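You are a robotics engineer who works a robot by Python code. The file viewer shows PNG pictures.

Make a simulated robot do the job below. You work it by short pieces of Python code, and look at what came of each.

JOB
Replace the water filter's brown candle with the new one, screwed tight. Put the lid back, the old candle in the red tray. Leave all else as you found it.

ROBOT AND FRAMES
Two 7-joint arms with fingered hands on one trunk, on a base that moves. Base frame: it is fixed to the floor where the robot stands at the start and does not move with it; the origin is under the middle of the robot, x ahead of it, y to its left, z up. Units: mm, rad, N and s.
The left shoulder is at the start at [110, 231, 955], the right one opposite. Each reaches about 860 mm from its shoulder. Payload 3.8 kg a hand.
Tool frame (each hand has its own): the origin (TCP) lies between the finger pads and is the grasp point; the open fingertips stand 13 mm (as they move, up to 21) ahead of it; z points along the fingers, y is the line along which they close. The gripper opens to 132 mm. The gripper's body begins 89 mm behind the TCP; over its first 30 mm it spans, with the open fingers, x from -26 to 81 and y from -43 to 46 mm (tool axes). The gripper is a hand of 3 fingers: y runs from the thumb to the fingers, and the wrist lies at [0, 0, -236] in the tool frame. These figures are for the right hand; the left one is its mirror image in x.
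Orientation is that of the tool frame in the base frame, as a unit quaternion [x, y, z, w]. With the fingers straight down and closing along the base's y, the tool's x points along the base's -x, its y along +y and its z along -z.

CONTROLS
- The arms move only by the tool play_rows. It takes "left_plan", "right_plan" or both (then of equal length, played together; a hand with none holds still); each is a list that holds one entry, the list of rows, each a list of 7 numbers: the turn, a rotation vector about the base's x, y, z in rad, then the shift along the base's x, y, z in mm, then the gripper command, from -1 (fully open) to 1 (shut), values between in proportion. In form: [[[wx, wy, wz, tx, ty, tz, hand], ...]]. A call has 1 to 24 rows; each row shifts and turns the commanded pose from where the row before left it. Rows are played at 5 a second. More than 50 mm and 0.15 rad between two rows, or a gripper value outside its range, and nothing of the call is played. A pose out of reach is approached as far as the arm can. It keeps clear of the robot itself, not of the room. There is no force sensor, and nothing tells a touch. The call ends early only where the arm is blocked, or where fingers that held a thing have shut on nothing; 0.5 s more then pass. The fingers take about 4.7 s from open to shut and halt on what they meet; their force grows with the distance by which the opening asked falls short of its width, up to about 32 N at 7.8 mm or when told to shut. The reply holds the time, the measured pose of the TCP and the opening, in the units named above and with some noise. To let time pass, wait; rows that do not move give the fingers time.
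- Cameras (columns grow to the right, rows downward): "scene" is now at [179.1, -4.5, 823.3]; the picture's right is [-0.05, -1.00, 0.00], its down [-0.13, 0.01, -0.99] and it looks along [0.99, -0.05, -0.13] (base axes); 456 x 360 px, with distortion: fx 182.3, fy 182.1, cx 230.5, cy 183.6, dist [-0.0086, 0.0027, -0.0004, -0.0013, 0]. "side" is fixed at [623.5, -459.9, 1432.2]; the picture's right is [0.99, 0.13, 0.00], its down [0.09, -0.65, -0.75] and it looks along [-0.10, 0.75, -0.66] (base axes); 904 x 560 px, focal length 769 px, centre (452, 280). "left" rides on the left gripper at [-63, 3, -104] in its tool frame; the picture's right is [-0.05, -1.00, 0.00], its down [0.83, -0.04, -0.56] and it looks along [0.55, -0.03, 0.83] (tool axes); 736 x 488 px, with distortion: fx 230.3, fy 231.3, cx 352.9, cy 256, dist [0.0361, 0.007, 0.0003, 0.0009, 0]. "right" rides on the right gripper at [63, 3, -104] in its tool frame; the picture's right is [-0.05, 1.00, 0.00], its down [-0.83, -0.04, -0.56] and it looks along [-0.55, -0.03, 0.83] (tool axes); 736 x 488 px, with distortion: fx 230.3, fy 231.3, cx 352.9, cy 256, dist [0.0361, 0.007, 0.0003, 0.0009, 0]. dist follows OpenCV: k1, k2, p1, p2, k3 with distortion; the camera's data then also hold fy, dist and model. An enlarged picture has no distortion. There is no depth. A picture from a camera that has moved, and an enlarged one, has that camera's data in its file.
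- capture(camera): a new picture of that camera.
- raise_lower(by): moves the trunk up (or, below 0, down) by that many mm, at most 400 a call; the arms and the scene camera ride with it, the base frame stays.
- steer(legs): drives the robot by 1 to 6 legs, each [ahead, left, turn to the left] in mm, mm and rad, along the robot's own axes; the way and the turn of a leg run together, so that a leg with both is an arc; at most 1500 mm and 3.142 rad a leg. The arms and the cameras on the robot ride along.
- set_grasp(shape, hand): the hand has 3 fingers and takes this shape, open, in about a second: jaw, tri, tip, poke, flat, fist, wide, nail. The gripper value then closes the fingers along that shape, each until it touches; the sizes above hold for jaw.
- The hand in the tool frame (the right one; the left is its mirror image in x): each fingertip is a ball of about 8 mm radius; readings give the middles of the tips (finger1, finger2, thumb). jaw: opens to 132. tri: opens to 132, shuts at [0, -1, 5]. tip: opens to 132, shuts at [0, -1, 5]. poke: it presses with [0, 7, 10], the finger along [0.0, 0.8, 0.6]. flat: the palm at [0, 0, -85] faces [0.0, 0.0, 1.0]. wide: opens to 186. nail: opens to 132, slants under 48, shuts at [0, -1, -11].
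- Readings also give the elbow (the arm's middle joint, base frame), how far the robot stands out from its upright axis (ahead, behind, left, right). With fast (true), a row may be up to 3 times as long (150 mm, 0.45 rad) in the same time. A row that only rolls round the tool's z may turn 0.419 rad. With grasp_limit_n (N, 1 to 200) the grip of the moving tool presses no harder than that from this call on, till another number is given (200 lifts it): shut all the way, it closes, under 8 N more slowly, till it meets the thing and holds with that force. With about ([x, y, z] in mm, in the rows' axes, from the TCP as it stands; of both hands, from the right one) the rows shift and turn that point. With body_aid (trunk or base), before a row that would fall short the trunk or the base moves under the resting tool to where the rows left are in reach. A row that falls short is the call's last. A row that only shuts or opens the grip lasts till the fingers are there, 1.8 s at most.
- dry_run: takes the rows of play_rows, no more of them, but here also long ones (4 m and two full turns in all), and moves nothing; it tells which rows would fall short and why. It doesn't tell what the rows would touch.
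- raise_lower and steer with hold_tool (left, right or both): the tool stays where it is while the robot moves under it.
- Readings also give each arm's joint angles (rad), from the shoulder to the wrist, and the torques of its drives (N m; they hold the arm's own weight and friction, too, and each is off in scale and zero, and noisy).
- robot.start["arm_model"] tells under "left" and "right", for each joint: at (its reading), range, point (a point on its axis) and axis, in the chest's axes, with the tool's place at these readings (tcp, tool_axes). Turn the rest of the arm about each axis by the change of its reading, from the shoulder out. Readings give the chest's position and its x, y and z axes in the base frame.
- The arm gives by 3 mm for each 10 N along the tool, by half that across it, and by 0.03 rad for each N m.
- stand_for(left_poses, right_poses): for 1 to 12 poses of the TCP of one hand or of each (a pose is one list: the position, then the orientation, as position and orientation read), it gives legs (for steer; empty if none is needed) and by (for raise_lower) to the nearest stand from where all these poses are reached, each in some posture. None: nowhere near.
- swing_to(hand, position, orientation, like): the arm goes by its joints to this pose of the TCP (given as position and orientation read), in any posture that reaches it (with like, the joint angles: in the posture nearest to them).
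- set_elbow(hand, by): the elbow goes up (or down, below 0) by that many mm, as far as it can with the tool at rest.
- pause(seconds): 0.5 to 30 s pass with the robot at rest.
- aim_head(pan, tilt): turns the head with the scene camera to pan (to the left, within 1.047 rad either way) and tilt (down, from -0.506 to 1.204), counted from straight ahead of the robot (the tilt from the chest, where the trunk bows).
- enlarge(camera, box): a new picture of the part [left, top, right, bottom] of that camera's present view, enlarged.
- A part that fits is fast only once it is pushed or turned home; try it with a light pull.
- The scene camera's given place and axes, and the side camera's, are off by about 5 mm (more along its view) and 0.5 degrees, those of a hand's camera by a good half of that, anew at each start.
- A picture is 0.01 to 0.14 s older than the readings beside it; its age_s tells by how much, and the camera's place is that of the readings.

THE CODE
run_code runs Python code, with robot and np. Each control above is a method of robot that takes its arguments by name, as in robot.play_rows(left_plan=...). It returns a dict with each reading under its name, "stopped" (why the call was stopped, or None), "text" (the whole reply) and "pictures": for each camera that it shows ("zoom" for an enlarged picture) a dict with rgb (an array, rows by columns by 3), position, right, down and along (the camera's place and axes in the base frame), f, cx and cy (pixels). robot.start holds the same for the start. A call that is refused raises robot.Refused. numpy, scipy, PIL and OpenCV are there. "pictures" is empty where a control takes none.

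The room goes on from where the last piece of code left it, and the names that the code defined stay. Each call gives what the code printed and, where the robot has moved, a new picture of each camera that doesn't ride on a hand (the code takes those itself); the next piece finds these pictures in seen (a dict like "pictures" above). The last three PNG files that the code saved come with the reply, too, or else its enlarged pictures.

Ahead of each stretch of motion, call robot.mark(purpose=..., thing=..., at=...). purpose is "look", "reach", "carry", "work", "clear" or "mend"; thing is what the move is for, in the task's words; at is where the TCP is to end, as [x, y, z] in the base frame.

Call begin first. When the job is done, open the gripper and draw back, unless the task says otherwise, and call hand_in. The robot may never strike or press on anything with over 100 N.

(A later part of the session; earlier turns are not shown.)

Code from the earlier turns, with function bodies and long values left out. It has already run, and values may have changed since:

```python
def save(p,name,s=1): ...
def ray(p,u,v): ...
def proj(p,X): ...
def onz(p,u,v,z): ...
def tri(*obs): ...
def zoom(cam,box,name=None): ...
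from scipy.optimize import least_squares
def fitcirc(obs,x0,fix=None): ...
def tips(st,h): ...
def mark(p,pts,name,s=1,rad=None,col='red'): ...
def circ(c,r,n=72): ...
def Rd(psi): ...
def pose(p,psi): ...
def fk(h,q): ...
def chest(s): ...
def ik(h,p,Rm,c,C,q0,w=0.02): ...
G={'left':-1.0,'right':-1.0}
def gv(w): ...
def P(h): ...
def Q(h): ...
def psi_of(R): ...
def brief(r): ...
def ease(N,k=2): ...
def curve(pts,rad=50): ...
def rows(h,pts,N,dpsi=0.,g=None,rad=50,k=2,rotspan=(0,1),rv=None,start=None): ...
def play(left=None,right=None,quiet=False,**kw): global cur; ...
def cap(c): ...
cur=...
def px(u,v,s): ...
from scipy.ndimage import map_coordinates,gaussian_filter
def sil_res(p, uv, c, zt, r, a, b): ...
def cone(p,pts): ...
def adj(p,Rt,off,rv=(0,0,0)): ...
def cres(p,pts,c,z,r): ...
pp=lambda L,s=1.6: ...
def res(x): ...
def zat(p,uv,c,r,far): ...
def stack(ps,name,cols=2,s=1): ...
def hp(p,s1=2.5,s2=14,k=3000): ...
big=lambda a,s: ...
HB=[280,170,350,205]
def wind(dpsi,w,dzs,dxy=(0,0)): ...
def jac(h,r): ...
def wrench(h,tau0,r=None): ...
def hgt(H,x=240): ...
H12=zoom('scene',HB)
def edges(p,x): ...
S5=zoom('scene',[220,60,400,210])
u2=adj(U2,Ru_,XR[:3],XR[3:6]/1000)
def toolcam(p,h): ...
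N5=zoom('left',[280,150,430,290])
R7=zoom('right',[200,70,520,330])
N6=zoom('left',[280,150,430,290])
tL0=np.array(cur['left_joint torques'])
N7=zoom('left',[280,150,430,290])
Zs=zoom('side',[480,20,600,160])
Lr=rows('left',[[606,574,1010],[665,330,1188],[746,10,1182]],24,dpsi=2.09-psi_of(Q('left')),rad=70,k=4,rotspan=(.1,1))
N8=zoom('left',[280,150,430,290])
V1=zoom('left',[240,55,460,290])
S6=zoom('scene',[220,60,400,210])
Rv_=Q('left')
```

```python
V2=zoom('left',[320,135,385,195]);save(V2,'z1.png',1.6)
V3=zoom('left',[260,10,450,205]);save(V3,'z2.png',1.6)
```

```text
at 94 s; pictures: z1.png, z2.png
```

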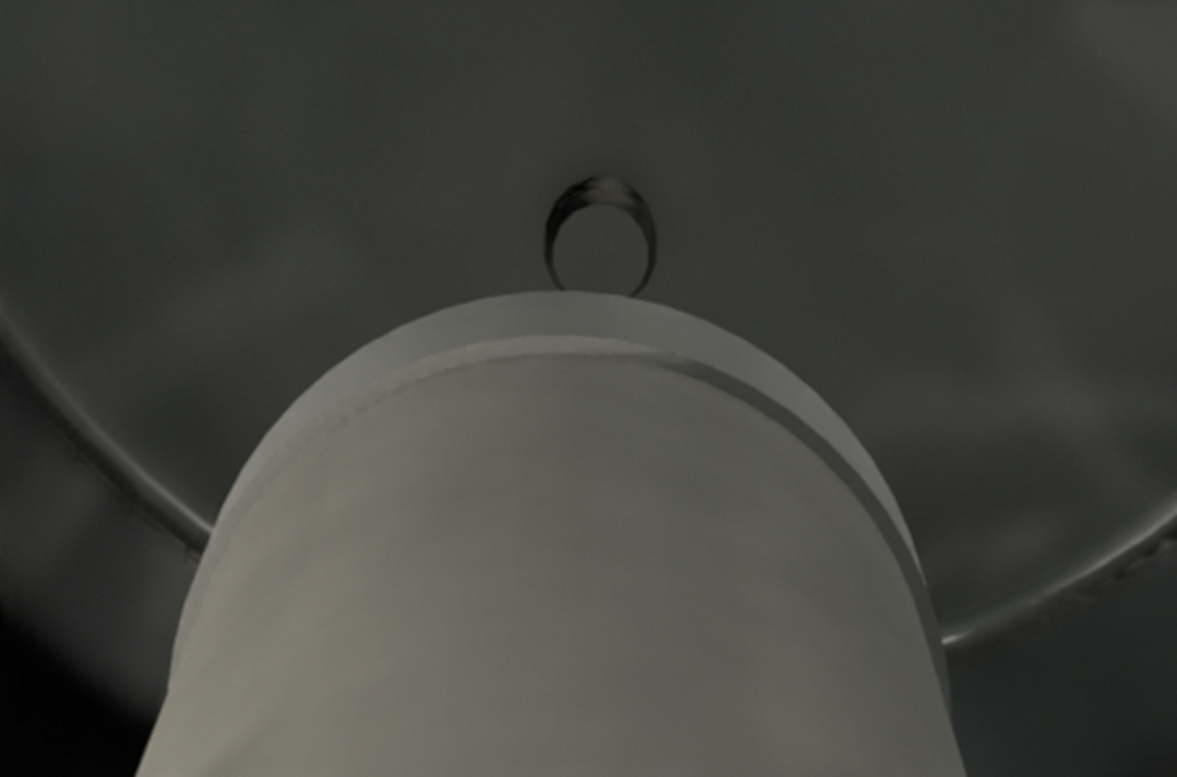

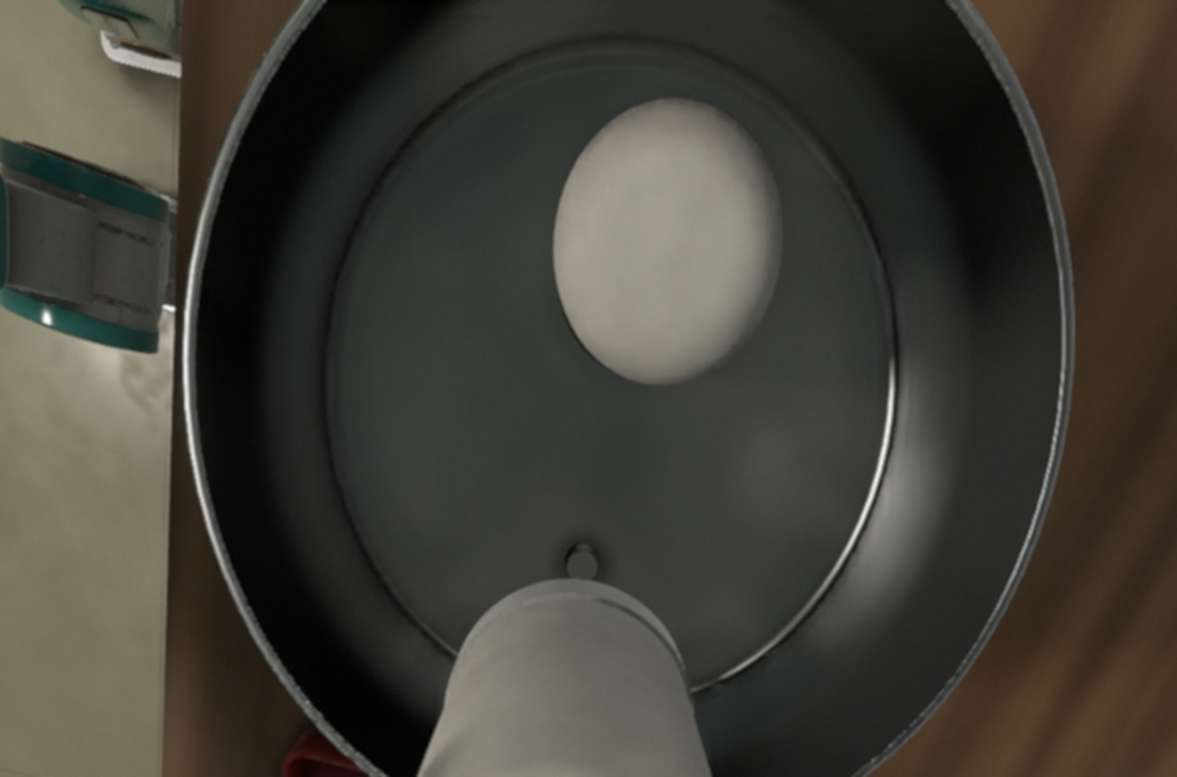

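```python
def fitc(p,pts,z,r=None,c0=(735,40)):
    if r is None: o=least_squares(lambda x:cres(p,pts,x[:2],z,x[2]),[*c0,50])
    else: o=least_squares(lambda x:cres(p,pts,x[:2],z,r),[*c0])
    return o.x.round(1),o.fun.round(1)
TV=V2['position']-Rv_.apply([-63,3,-104]);print('tcp',TV.round(1))
for z in (937,940,943): print('stud top',z,onz(V2,*px(601,256,1.6),z).round(1))
print('stud foot',fitc(V2,pp([(602,176),(545,230),(657,230),(565,190),(638,192)]),931,6,(746,10)))
flo=pp([(630,38),(326,370),(900,360),(410,142),(825,135),(378,577),(840,575),(450,650),(715,688)])
print('floor',fitc(V3,flo,932))
rimv=pp([(182,360),(1076,320),(235,115),(1020,110),(255,640),(985,650),(365,772),(870,773)])
print('rim',fitc(V3,rimv,1052.6))
vb=pp([(570,290),(400,327),(740,331),(290,408),(835,420),(240,472),(885,490)])
vg=pp([(570,335),(420,363),(720,363),(850,468),(920,575),(950,700),(168,690),(190,590)])
print('base bottom',fitc(V2,vb,TV[2]-102,c0=(746,5)),fitc(V2,vg,TV[2]-88,c0=(746,5)))
wt=pp([(675,97),(553,250),(782,235),(662,385),(585,142),(752,135),(585,343),(745,335)])
print('white',least_squares(lambda x:[sil_res(V3,q,x[:2],1041,x[2],10.5,10.5) for q in wt],[720,87,24]).x)
print('R: floor',fitc(u2,pp([(277,370),(808,350),(325,215),(745,165),(305,505),(760,520)]),932),onz(u2,*px(449,326,1.6),940).round(1))
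o,r=ray(S6,*px(1128-729.6,382,1.6));print((o+r*((np.array([746,10.6,0])-o)[:2]@r[:2])/(r[:2]@r[:2])).round(1))
```

```text
tcp [ 744.4    8.6 1182.8]
stud top 937 [744.4   8.8 937. ]
stud top 940 [744.1   9.3 940. ]
stud top 943 [743.8   9.7 943. ]
stud foot (array([743.9,   9.6]), array([ 0. ,  0.1,  0.1,  0. , -0. ]))
floor (array([730.6,  48.1,  89.9]), array([-0.2, -0. , -0.5, -0.3,  0.7,  1. , -0.3, -1. ,  0.6]))
rim (array([730.9,  46.8,  92.1]), array([ 0.2,  0.7,  0.3, -1. , -0.1,  0.6, -0.2, -0.4]))
base bottom (array([742.6,   6.8,  24.7]), array([-0.1, -0.1,  0.3, -0.1, -0.2,  0.1, -0. ])) (array([742.8,   6.7,  25. ]), array([-0. , -0.2,  0.4, -0.1, -0. ,  0. ,  0.1,  0. ]))
white [716.57781961  85.22596899  23.84622331]
R: floor (array([731.9,  47.9,  90.3]), array([-0.4, -1.1, -0.3,  1. ,  0.4,  0.3])) [745.2   9.1 940. ]
[ 745.1    5.6 1079. ]
at 94 s; pictures: none, as the robot has not moved
```

```python
robot.mark(purpose='carry',thing='new candle',at=[746,10,1049])
p0=P('left')
play(left=rows('left',[p0+[1.3,2.8,-133]],11,k=3))
tL=np.array(cur['left_joint torques'])
V4=zoom('left',[225,0,500,250]);save(V4,'z1.png',1.6);V5=zoom('left',[320,135,385,195]);save(V5,'z2.png',1.6)
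```

```text
stopped None t 96.0
left [747.0, 13.6, 1049.6] psi 2.094 z [-0.001 -0.002 -1.   ] w 40.4 q [2.292, 0.346, -1.689, 1.283, -0.963, 1.351, 1.482] tau [15.74, 8.51, 5.39, -3.63, 0.01, 0.01, 0.06]
right [771.2, -215.3, 983.2] psi 1.068 z [-0.003 -0.002 -1.   ] w 66.0 q [1.611, 1.682, -1.365, 2.117, 1.778, -1.421, -1.538] tau [11.24, 3.51, 5.7, -0.18, 0.12, -0.27, -0.13]
at 96 s; pictures: scene, side, z1.png, z2.png
```

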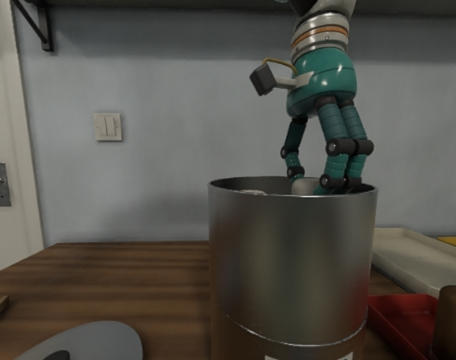

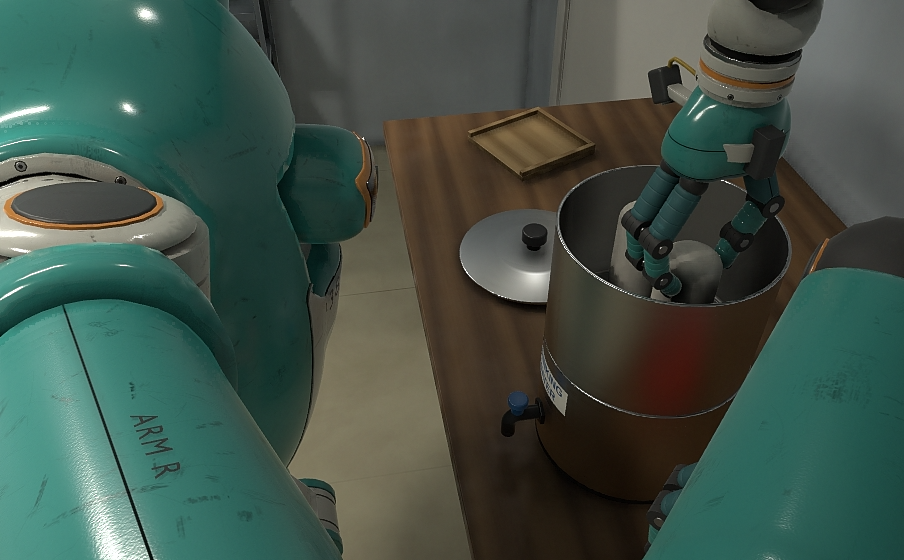

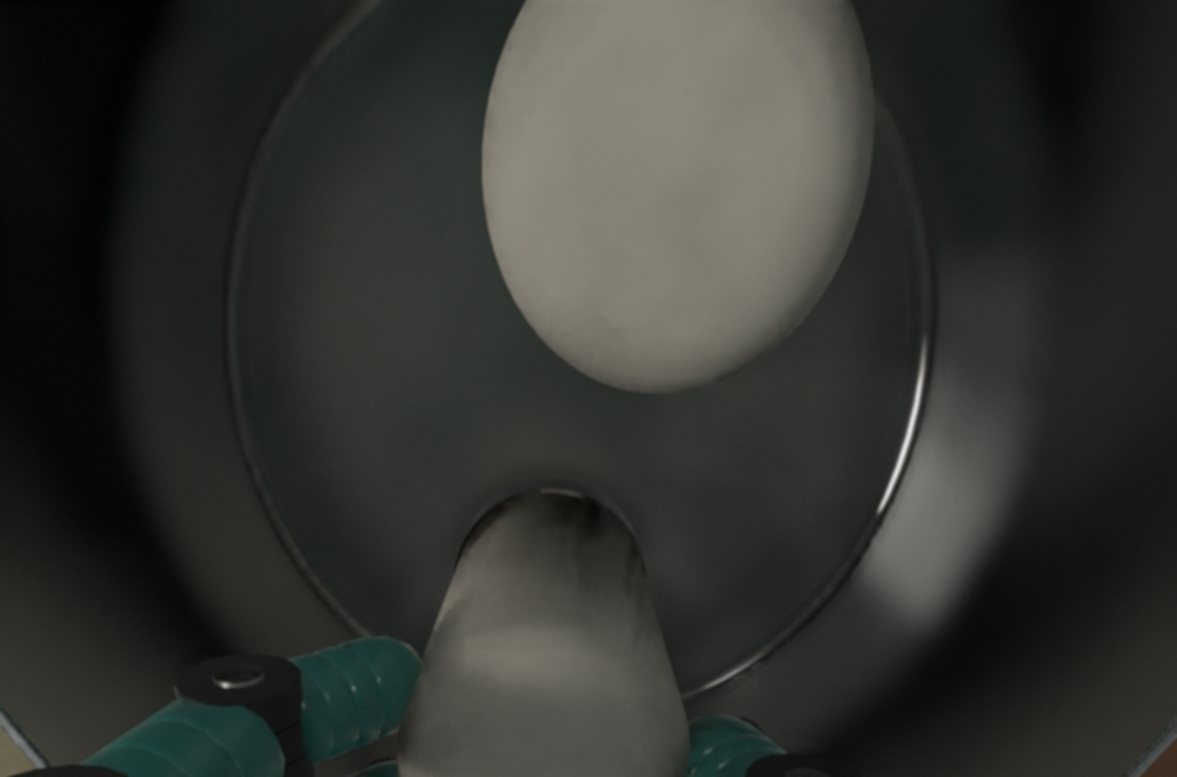

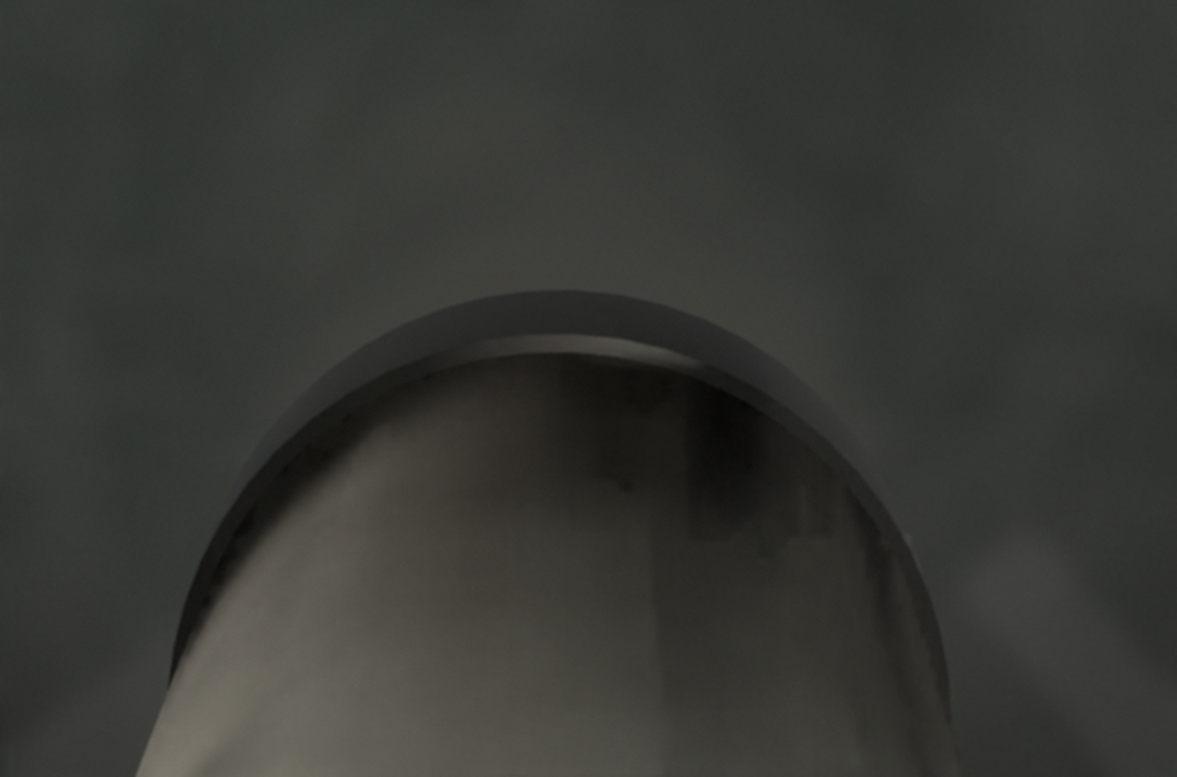

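```python
TV=V4['position']-Q('left').apply([-63,3,-104]);print('tcp',TV.round(1))
def ringfit(p,c,z,r0,w=4,sig=1.2):
    a=gaussian_filter(np.asarray(p['rgb']).astype(float).sum(2),sig);pts=[]
    for th in np.radians(np.arange(0,360,4)):
        rr=np.arange(r0-w,r0+w,.1);uv=proj(p,np.stack([c[0]+rr*np.cos(th),c[1]+rr*np.sin(th),z+0*rr],1))
        if uv.min()<2 or uv[:,0].max()>a.shape[1]-3 or uv[:,1].max()>a.shape[0]-3: continue
        s_=map_coordinates(a,[uv[:,1],uv[:,0]],order=3);i=s_.argmin()
        if 10<i<len(rr)-10 and min(s_[:i].max(),s_[i:].max())-s_[i]>5: pts.append(uv[i])
    o=least_squares(lambda x:cres(p,pts,x[:2],z,x[2]),[*c,r0],loss='cauchy',f_scale=.4)
    return o.x.round(2),len(pts),np.median(np.abs(o.fun)).round(2)
for z in (929,932,935): print(z,ringfit(V3,(730.6,48),z,90),ringfit(V4,(731,49),z,90))
flo2=pp([(224,330),(940,300),(262,130),(258,505),(340,622),(850,580),(760,665),(700,694),(925,190)])
print('floor',fitc(V4,flo2,932))
print('base',fitc(V5,vb,TV[2]-102,c0=(746,5)),fitc(V5,vg,TV[2]-88,c0=(746,5)))
wt2=pp([(481,175),(875,125),(655,394),(520,305),(820,300),(523,3),(851,3),(580,370),(740,370)])
for z in (1039,1041,1043):print('white',least_squares(lambda x:[sil_res(V4,q,x[:2],z,x[2],10.5,10.5) for q in wt2],[720,87,24]).x)
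```

```text
tcp [ 746.5   14.5 1048.5]
929 (array([730.27,  47.08,  90.86]), 71, np.float64(0.19)) (array([731.07,  47.02,  91.48]), 27, np.float64(0.11))
932 (array([730.06,  47.23,  90.06]), 76, np.float64(0.17)) (array([730.86,  47.08,  90.3 ]), 43, np.float64(0.11))
935 (array([729.9 ,  47.34,  89.3 ]), 76, np.float64(0.18)) (array([730.64,  47.29,  89.08]), 44, np.float64(0.15))
floor (array([731.1,  47.4,  91. ]), array([-0.6,  0.2, -0.4,  0.9,  0.3,  0.4,  0.2, -1.1,  0. ]))
base (array([745.2,  12.2,  24.7]), array([-0.1, -0.1,  0.3, -0.1, -0.2,  0.1, -0. ])) (array([745.4,  12.1,  25. ]), array([-0. , -0.2,  0.4, -0.2, -0. ,  0. ,  0.1,  0. ]))
white [717.94337021  85.58400279  24.30891222]
white [717.85410217  85.29056546  23.91297692]
white [717.76501288  84.99703056  23.5161198 ]
at 96 s; pictures: none, as the robot has not moved
```

```python
def align():
    global V4,V5
    V4=zoom('left',[225,0,500,250]);V5=zoom('left',[320,135,385,195])
    TV=V4['position']-Q('left').apply([-63,3,-104])
    f=ringfit(V4,(731,47.3),932.5,90);stud=f[0][:2]+np.array([14.1,-37.85])
    b=fitc(V5,vg,TV[2]-88,c0=(746,5))[0]
    print('tcp',TV.round(1),'floor',f,'stud',stud,'base',b,'need',(stud-b[:2]).round(1));return stud-b[:2]
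robot.mark(purpose='carry',thing='new candle',at=[746,11,1046])
play(left=[[0,0,0,-.2,-1.4,-1.2,1]]*2+[[0,0,0,0,0,-.6,1]]);print(wrench('left',tL))
need=align();save(V5,'z2.png',1.6)
```

```text
stopped None t 96.9
left [748.6, 9.5, 1046.3] psi 2.094 z [-0.001 -0.002 -1.   ] w 40.4 q [2.29, 0.337, -1.691, 1.278, -0.965, 1.347, 1.485] tau [15.52, 7.73, 5.28, -3.9, 0.02, 0.0, 0.02]
right [771.0, -215.3, 983.2] psi 1.068 z [-0.003 -0.002 -1.   ] w 66.0 q [1.611, 1.682, -1.365, 2.117, 1.778, -1.421, -1.538] tau [11.13, 3.72, 5.74, -0.19, 0.13, -0.26, -0.13]
[ 0.26 -0.11 -0.32 -0.03]
tcp [ 745.6   10.3 1046.9] floor (array([730.15,  45.8 ,  90.41]), 42, np.float64(0.13)) stud [744.25   7.95] base [744.5   8.   25. ] need [-0.2 -0.1]
at 97 s; pictures: scene, side, z2.png
```

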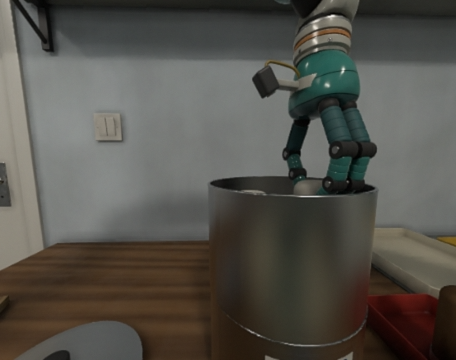

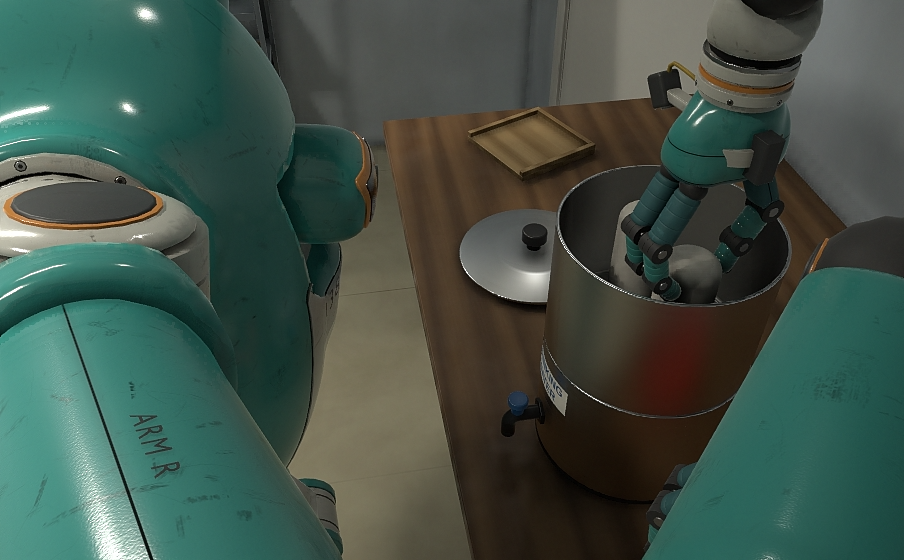

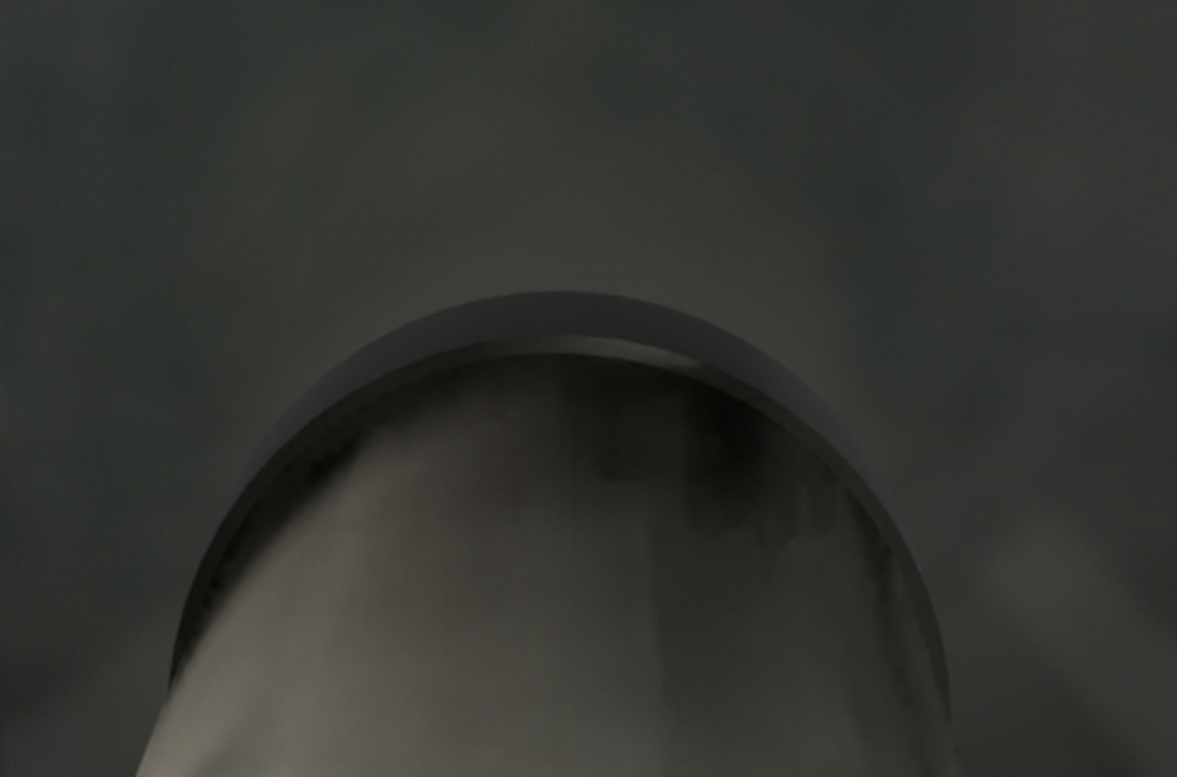

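```python
tL=(tL+np.array(cur['left_joint torques']))/2
robot.mark(purpose='carry',thing='new candle',at=[746,10,1038])
play(left=[[0,0,0,0,0,d,1] for d in (-2,-2,-2,-1.5,-1.2,-.8)]);print(wrench('left',tL))
need=align()
def edges(p,x):
    a=np.asarray(p['rgb']).astype(float)[:,x-1:x+2].mean(1);g=np.gradient(a.sum(1))
    def pk(s,lo,hi):
        i=lo+s[lo:hi].argmax();return round(float(i+0.5*(s[i-1]-s[i+1])/(s[i-1]-2*s[i]+s[i+1])),1)
    return pk(-g,95,135),pk(g,135,212),(pk(np.abs(g),215,255))
K0=zoom('scene',HB);print(hgt(K0));stack([H12,K0],'z2.png',s=1.6);stack([V4,V5],'z1.png')
```

```text
stopped None t 98.3
left [747.2, 10.4, 1038.2] psi 2.094 z [ 0.001 -0.003 -1.   ] w 40.3 q [2.279, 0.332, -1.696, 1.283, -0.972, 1.333, 1.491] tau [13.47, 5.79, 3.94, -1.95, 0.36, 0.04, 0.06]
right [770.9, -215.3, 983.2] psi 1.068 z [-0.003 -0.002 -1.   ] w 66.0 q [1.611, 1.682, -1.365, 2.117, 1.777, -1.421, -1.538] tau [10.4, 3.11, 5.66, -0.2, 0.11, -0.23, -0.15]
[-1.5  -0.74 -6.76  0.01]
tcp [ 746.     9.9 1039. ] floor (array([730.31,  45.07,  90.2 ]), 30, np.float64(0.1)) stud [744.41   7.22] base [744.8   7.5  25. ] need [-0.4 -0.3]
(115.3, 167.7, 239.3, 6.1)
at 98 s; pictures: scene, side, z2.png, z1.png
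```

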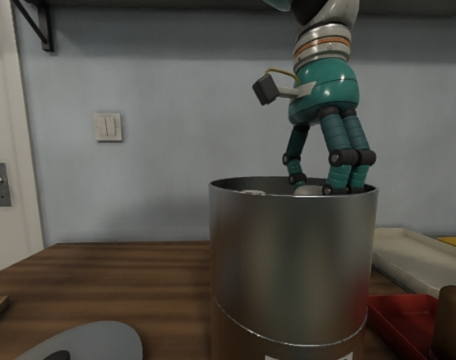

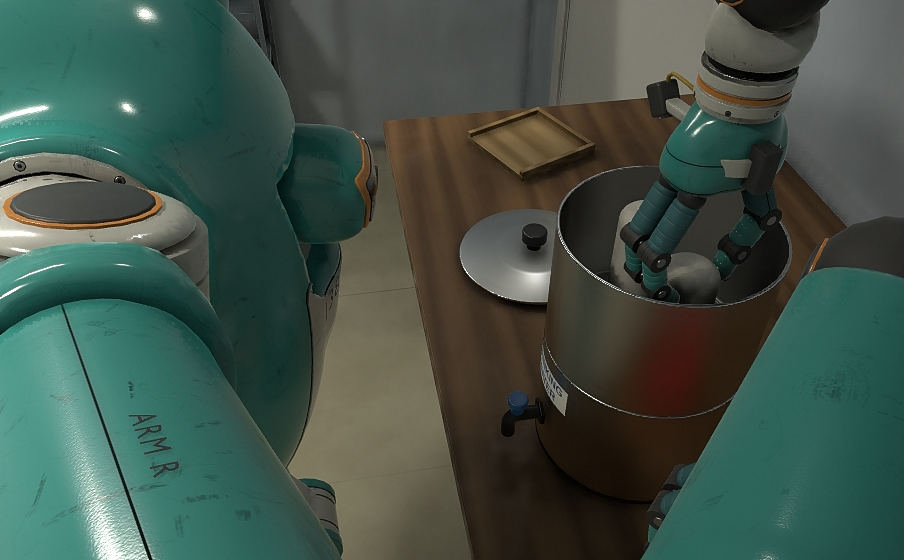

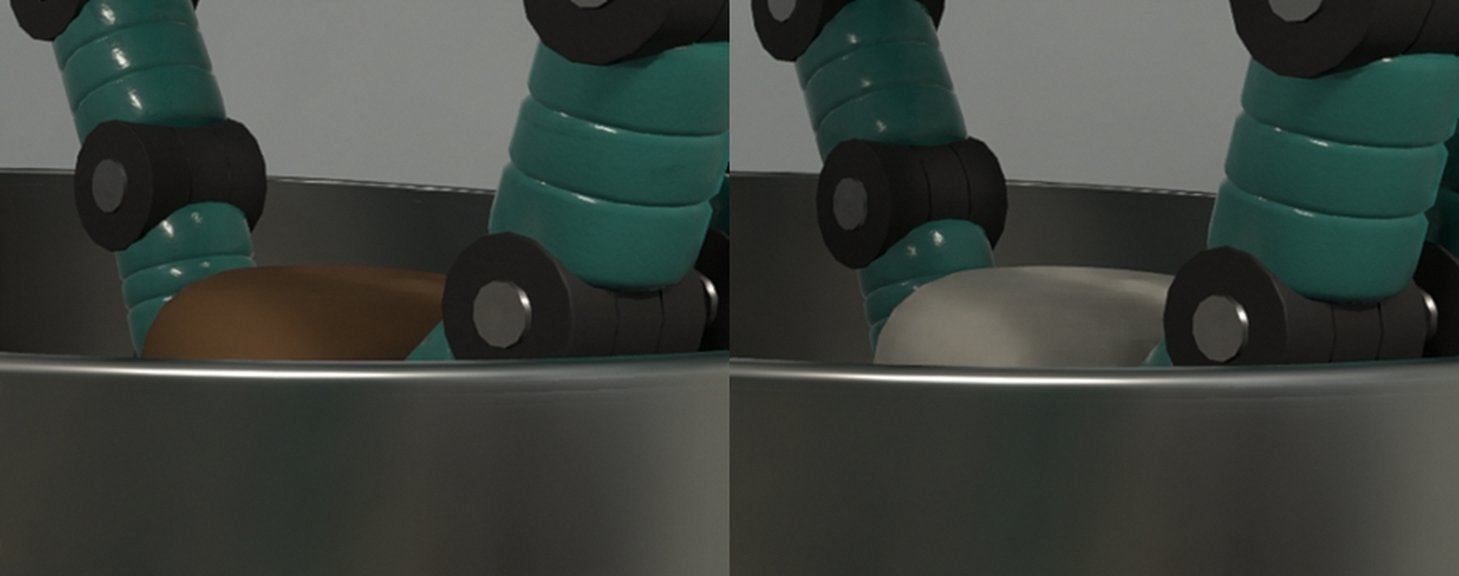

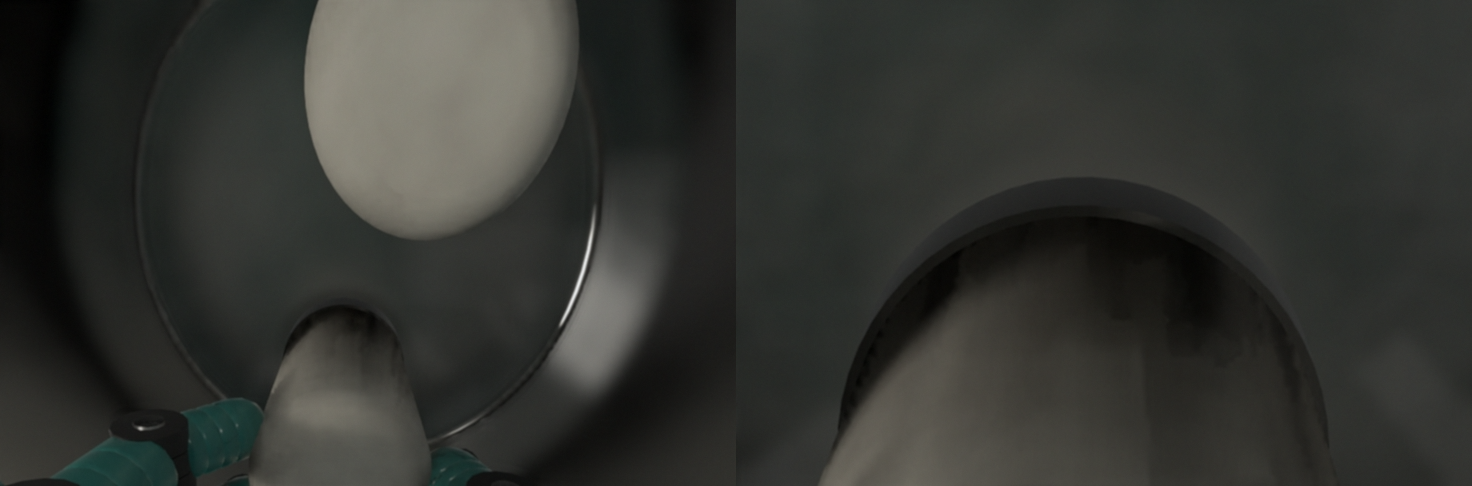

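```python
robot.mark(purpose='work',thing='new candle',at=[746,10,1037])
play(left=wind(-1.8,1,[-.07]*8));print(wrench('left',tL),cur['left_fingertips'])
K1=zoom('scene',HB);print(hgt(K1));stack([K0,K1],'z2.png',s=1.6)
W1=zoom('left',[200,70,520,330]);N9=zoom('left',[280,150,430,290]);stack([W1,N9],'z1.png')
save(zoom('side',[600,200,780,320]),'z3.png')
```

```text
stopped None t 100.3
left [745.0, 8.3, 1037.7] psi 0.291 z [ 0.001 -0.004 -1.   ] w 40.3 q [2.133, 0.33, -1.478, 1.285, -1.185, 1.477, -0.23] tau [13.4, 6.56, 4.59, -2.99, -0.64, -0.55, -0.11]
right [770.2, -215.2, 983.5] psi 1.068 z [-0.003 -0.002 -1.   ] w 66.0 q [1.607, 1.679, -1.367, 2.115, 1.777, -1.419, -1.538] tau [11.62, 4.09, 5.68, -0.16, 0.1, -0.28, -0.12]
[ 2.61 -1.41 -5.74 -0.18] [[-11.5, 29.3, 4.8], [11.6, 28.0, 5.3], [-0.3, -28.1, 4.3]]
(124.0, 175.9, 248.5, 5.97)
at 100 s; pictures: scene, side, z2.png, z1.png, z3.png
```

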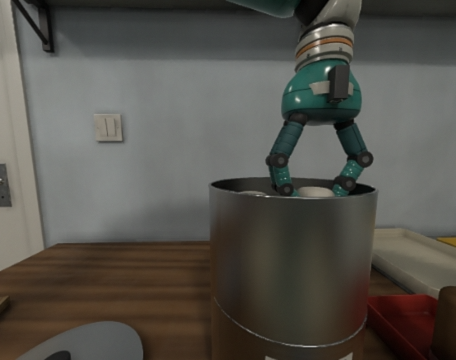

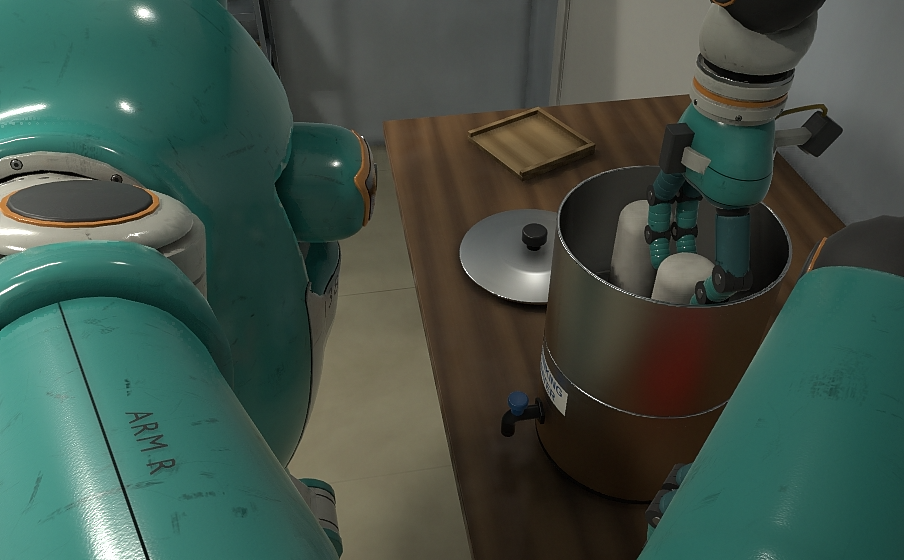

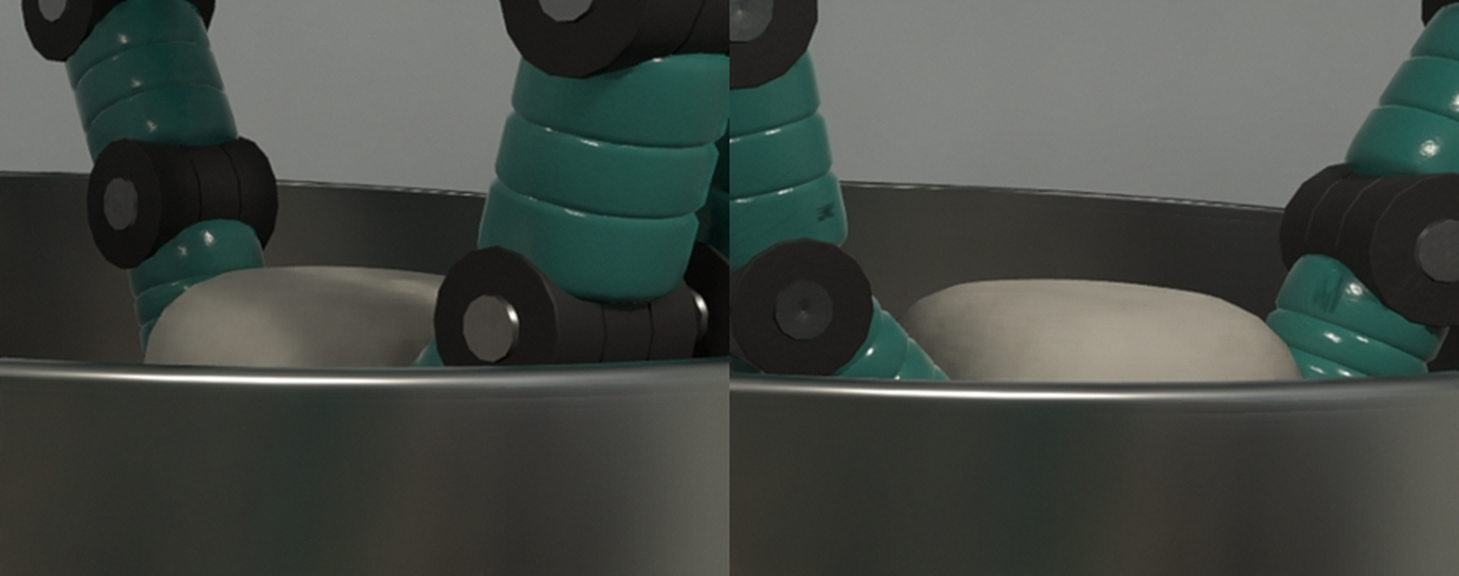

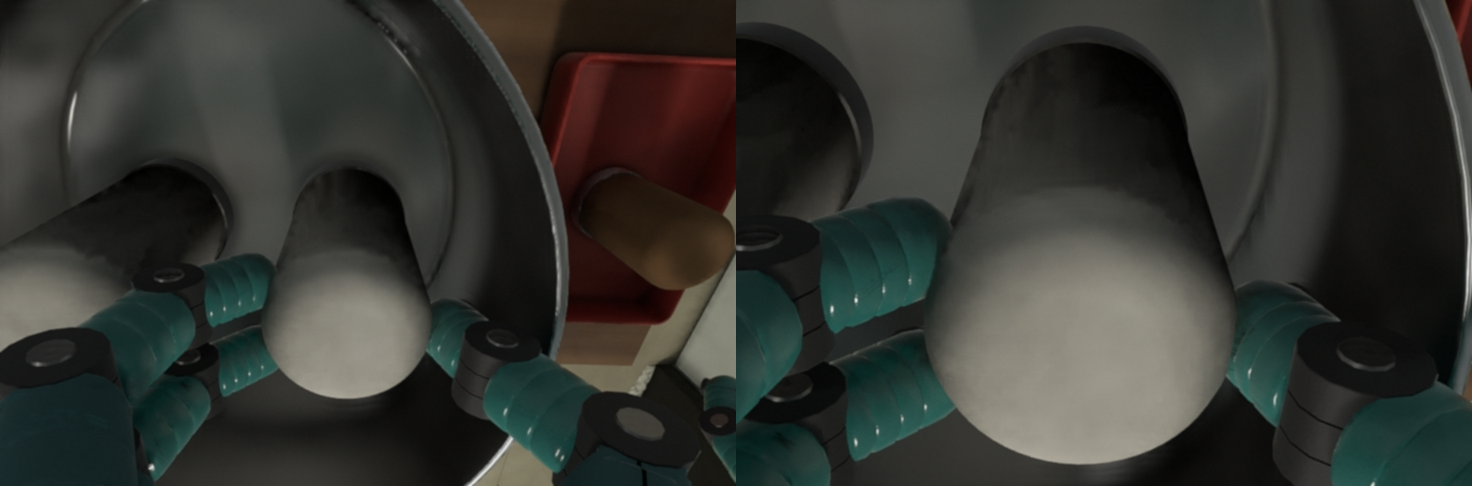

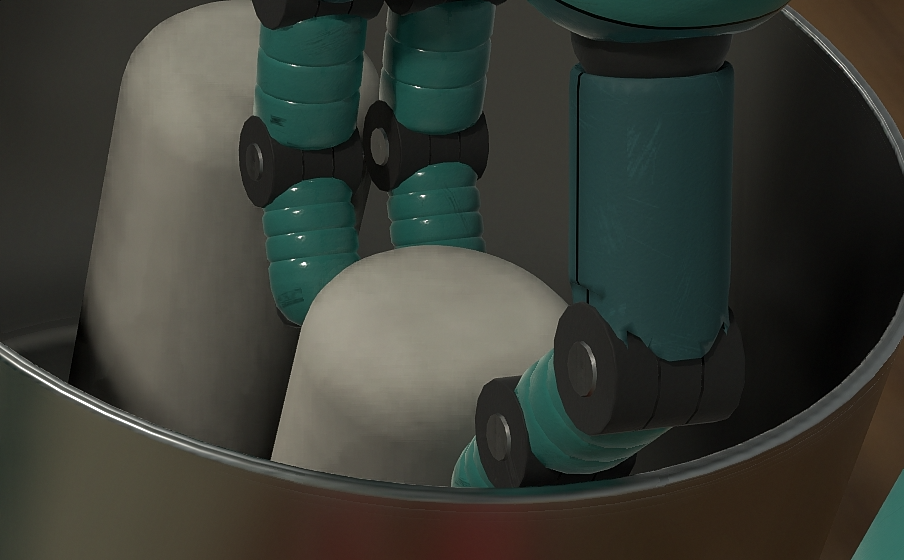

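```python
robot.mark(purpose='work',thing='new candle',at=[745,9,1037])
play(left=wind(-1.74,1,[-.07]*8,dxy=(-.8,.4)));print(wrench('left',tL),cur['left_fingertips'])
SB=[600,190,740,310]
J1=zoom('side',SB)
W2=zoom('left',[200,70,520,330]);N10=zoom('left',[280,150,430,290]);stack([W2,N10],'z1.png');save(J1,'z3.png')
```

```text
stopped None t 102.3
left [746.7, 10.8, 1037.1] psi -1.446 z [-0.     0.003 -1.   ] w 40.7 q [2.03, 0.312, -1.323, 1.285, -1.332, 1.593, -1.932] tau [13.74, 5.33, 5.31, -1.64, -0.4, -0.77, -0.04]
right [770.5, -215.1, 983.4] psi 1.068 z [-0.003 -0.002 -1.   ] w 66.0 q [1.607, 1.679, -1.367, 2.115, 1.777, -1.419, -1.538] tau [11.33, 3.57, 5.83, -0.12, 0.13, -0.31, -0.14]
[ 1.15 -3.44 -5.4  -0.14] [[-11.9, 28.6, 4.7], [11.6, 28.0, 5.3], [-0.3, -28.1, 4.3]]
at 102 s; pictures: scene, side, z1.png, z3.png
```

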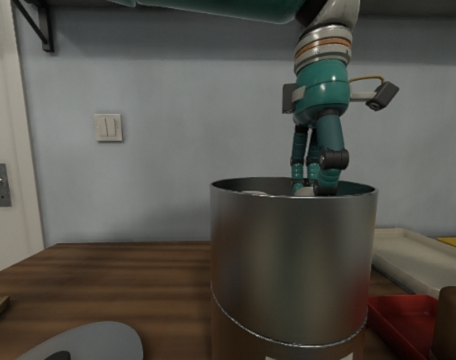

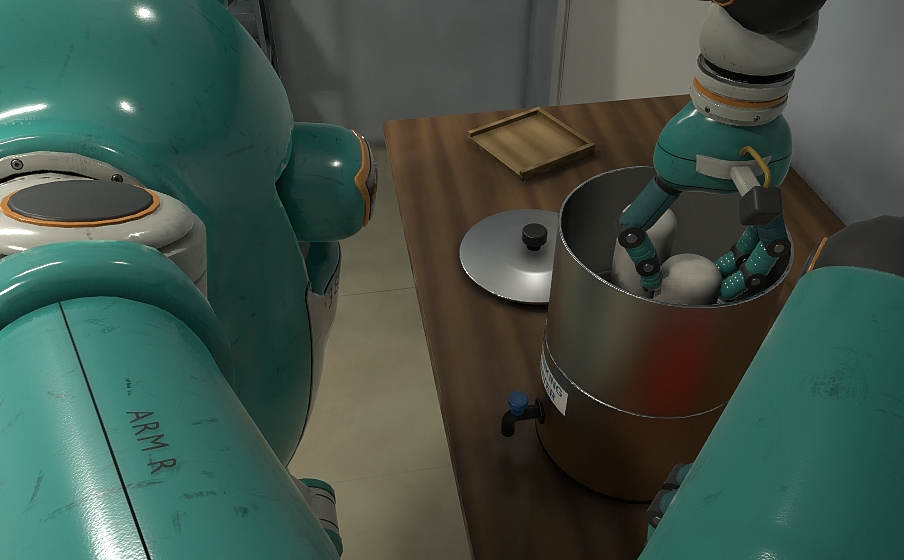

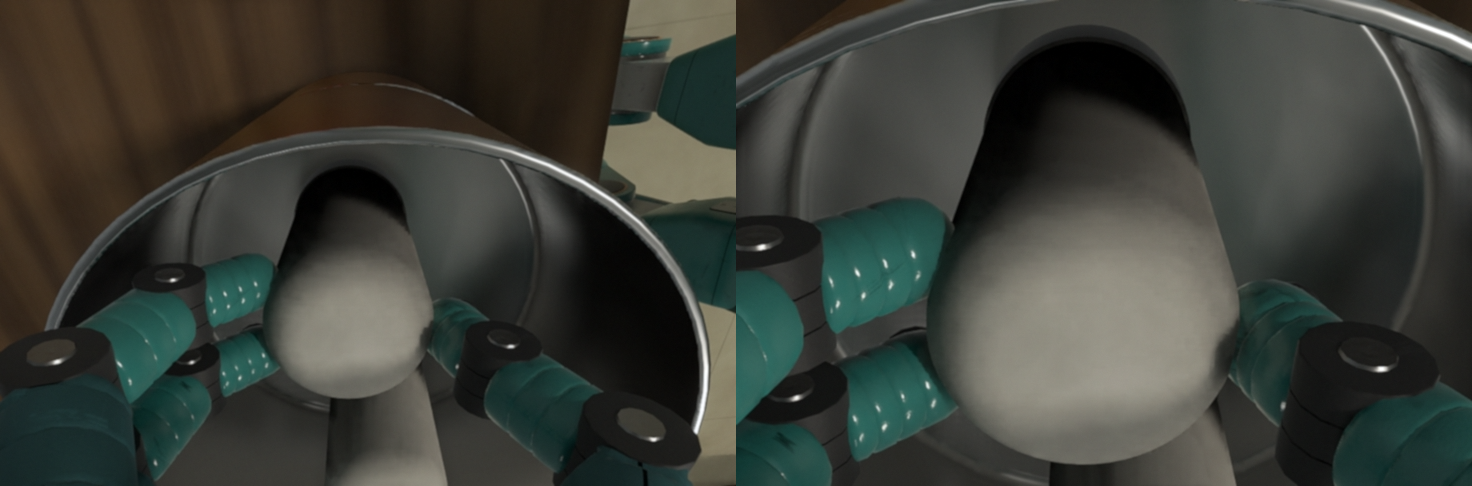

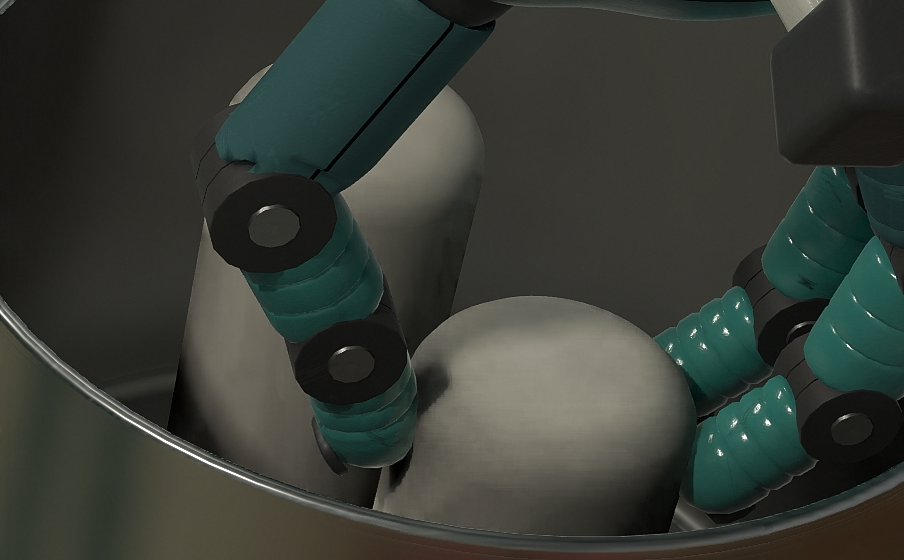

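```python
robot.mark(purpose='work',thing='new candle',at=[746,10,1039])
play(left=[[0,0,0,0,0.2,1.2,1]]*3);print(wrench('left',tL),cur['left_fingertips'])
J2=zoom('side',SB);stack([J1,J2],'z3.png',s=.8)
```

```text
stopped None t 103.0
left [746.7, 11.0, 1037.6] psi -1.446 z [-0.001  0.001 -1.   ] w 40.7 q [2.03, 0.316, -1.321, 1.286, -1.332, 1.593, -1.932] tau [17.94, 8.01, 7.18, -2.79, -0.42, 0.04, -0.03]
right [770.8, -215.4, 983.5] psi 1.068 z [-0.003  0.001 -1.   ] w 66.0 q [1.609, 1.681, -1.367, 2.115, 1.777, -1.419, -1.538] tau [11.95, 4.07, 5.84, -0.03, 0.14, -0.3, -0.12]
[ 0.05 -0.17  4.54 -0.12] [[-11.9, 28.6, 4.7], [11.6, 28.0, 5.3], [-0.3, -28.1, 4.3]]
at 103 s; pictures: scene, side, z3.png
```

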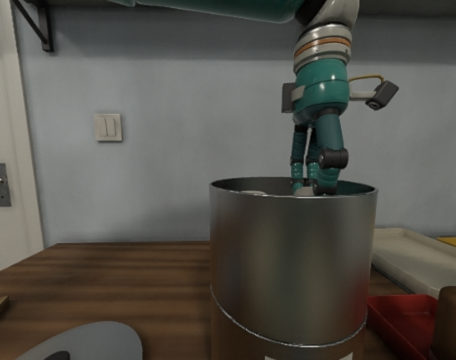

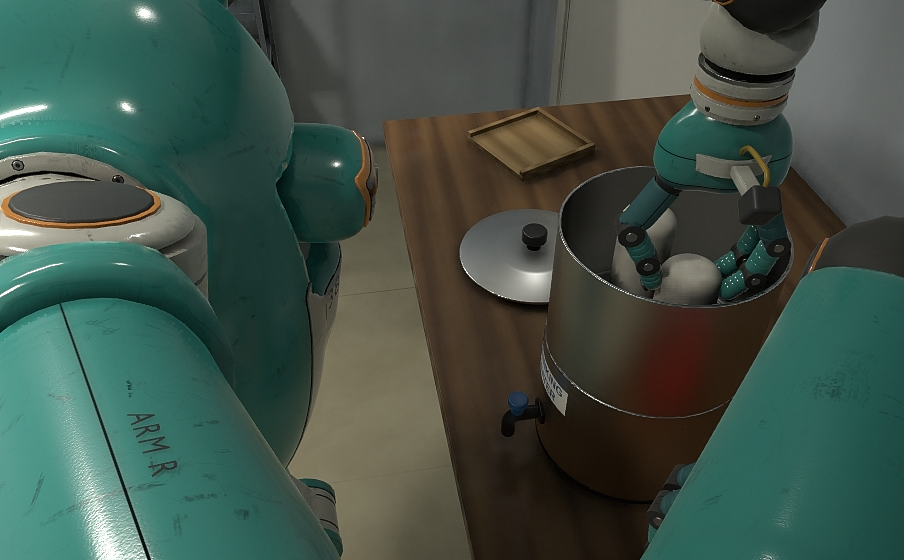

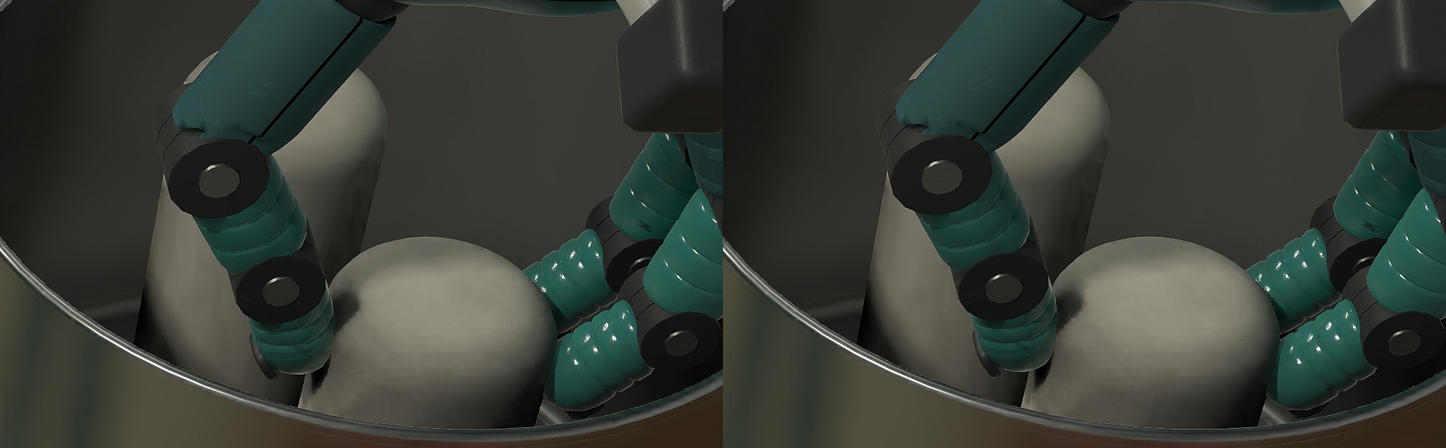

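```python
KS=[];JS=[J1]
def regrip(dpsi,dz,dxy=(0,0)):
    global tLf
    z=np.array([2.5,1.7,1.5,.8,0,0,0,-.3,-1.2,-1.5,-1.5,-2.0]);z[4:7]+=dz/3
    robot.mark(purpose='reach',thing='new candle',at=[746,10,round(P('left')[2]+dz)])
    play(left=[[0,0,0,0,0,0,gv(47)]]+wind(dpsi,gv(50),z,dxy=dxy),quiet=True)
    assert not cur['stopped']
    tLf=np.array(cur['left_joint torques']);K=zoom('scene',HB);KS.append(K);print('open',cur['left_position'],hgt(K))
    play(left=[[0,0,0,0,0,0,1]],quiet=True);print('shut',cur['left_position'],cur['left_width'],cur['left_fingertips'],wrench('left',tLf))
def turn(dpsi,N,dz):
    robot.mark(purpose='work',thing='new candle',at=[746,10,round(P('left')[2]+dz)])
    play(left=wind(dpsi,1,[dz/N]*N),quiet=True);w=wrench('left',tLf)
    print('turned',cur['left_position'],round(psi_of(Q('left')),3),cur['left_width'],w,cur['left_joint torques'][6]);JS.append(zoom('side',SB));return w
regrip(3.54,0,dxy=(0,-.5));w=turn(-3.54,13,-1.2)
if abs(w[3])<.25 and np.linalg.norm(w[:3])<10:
    regrip(3.54,0.9);w=turn(-3.54,13,-1.2)
stack(JS,'z3.png',s=.8);stack(KS,'z2.png',s=1.6)
```

```text
open [747.0, 10.3, 1038.4] (116.6, 169.9, 234.4, 6.57)
shut [746.7, 10.4, 1038.3] 40.9 [[-12.1, 26.7, 5.6], [11.8, 28.7, 5.0], [0.4, -28.9, 3.5]] [-2.   -0.6   2.55  0.02]
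turned [746.0, 9.7, 1037.7] -1.452 40.9 [ 1.15  0.47  5.46 -0.07] -0.05
open [747.6, 9.2, 1036.3] (113.3, 171.2, 224.9, 7.86)
shut [747.9, 9.6, 1036.1] 40.5 [[-12.5, 27.2, 4.9], [12.2, 27.1, 4.8], [-0.6, -28.8, 4.7]] [-2.5  -0.32  2.6   0.05]
turned [747.7, 11.8, 1034.9] -1.449 40.2 [-0.73 -4.16  4.59 -0.1 ] -0.03
at 119 s; pictures: scene, side, z3.png, z2.png
```

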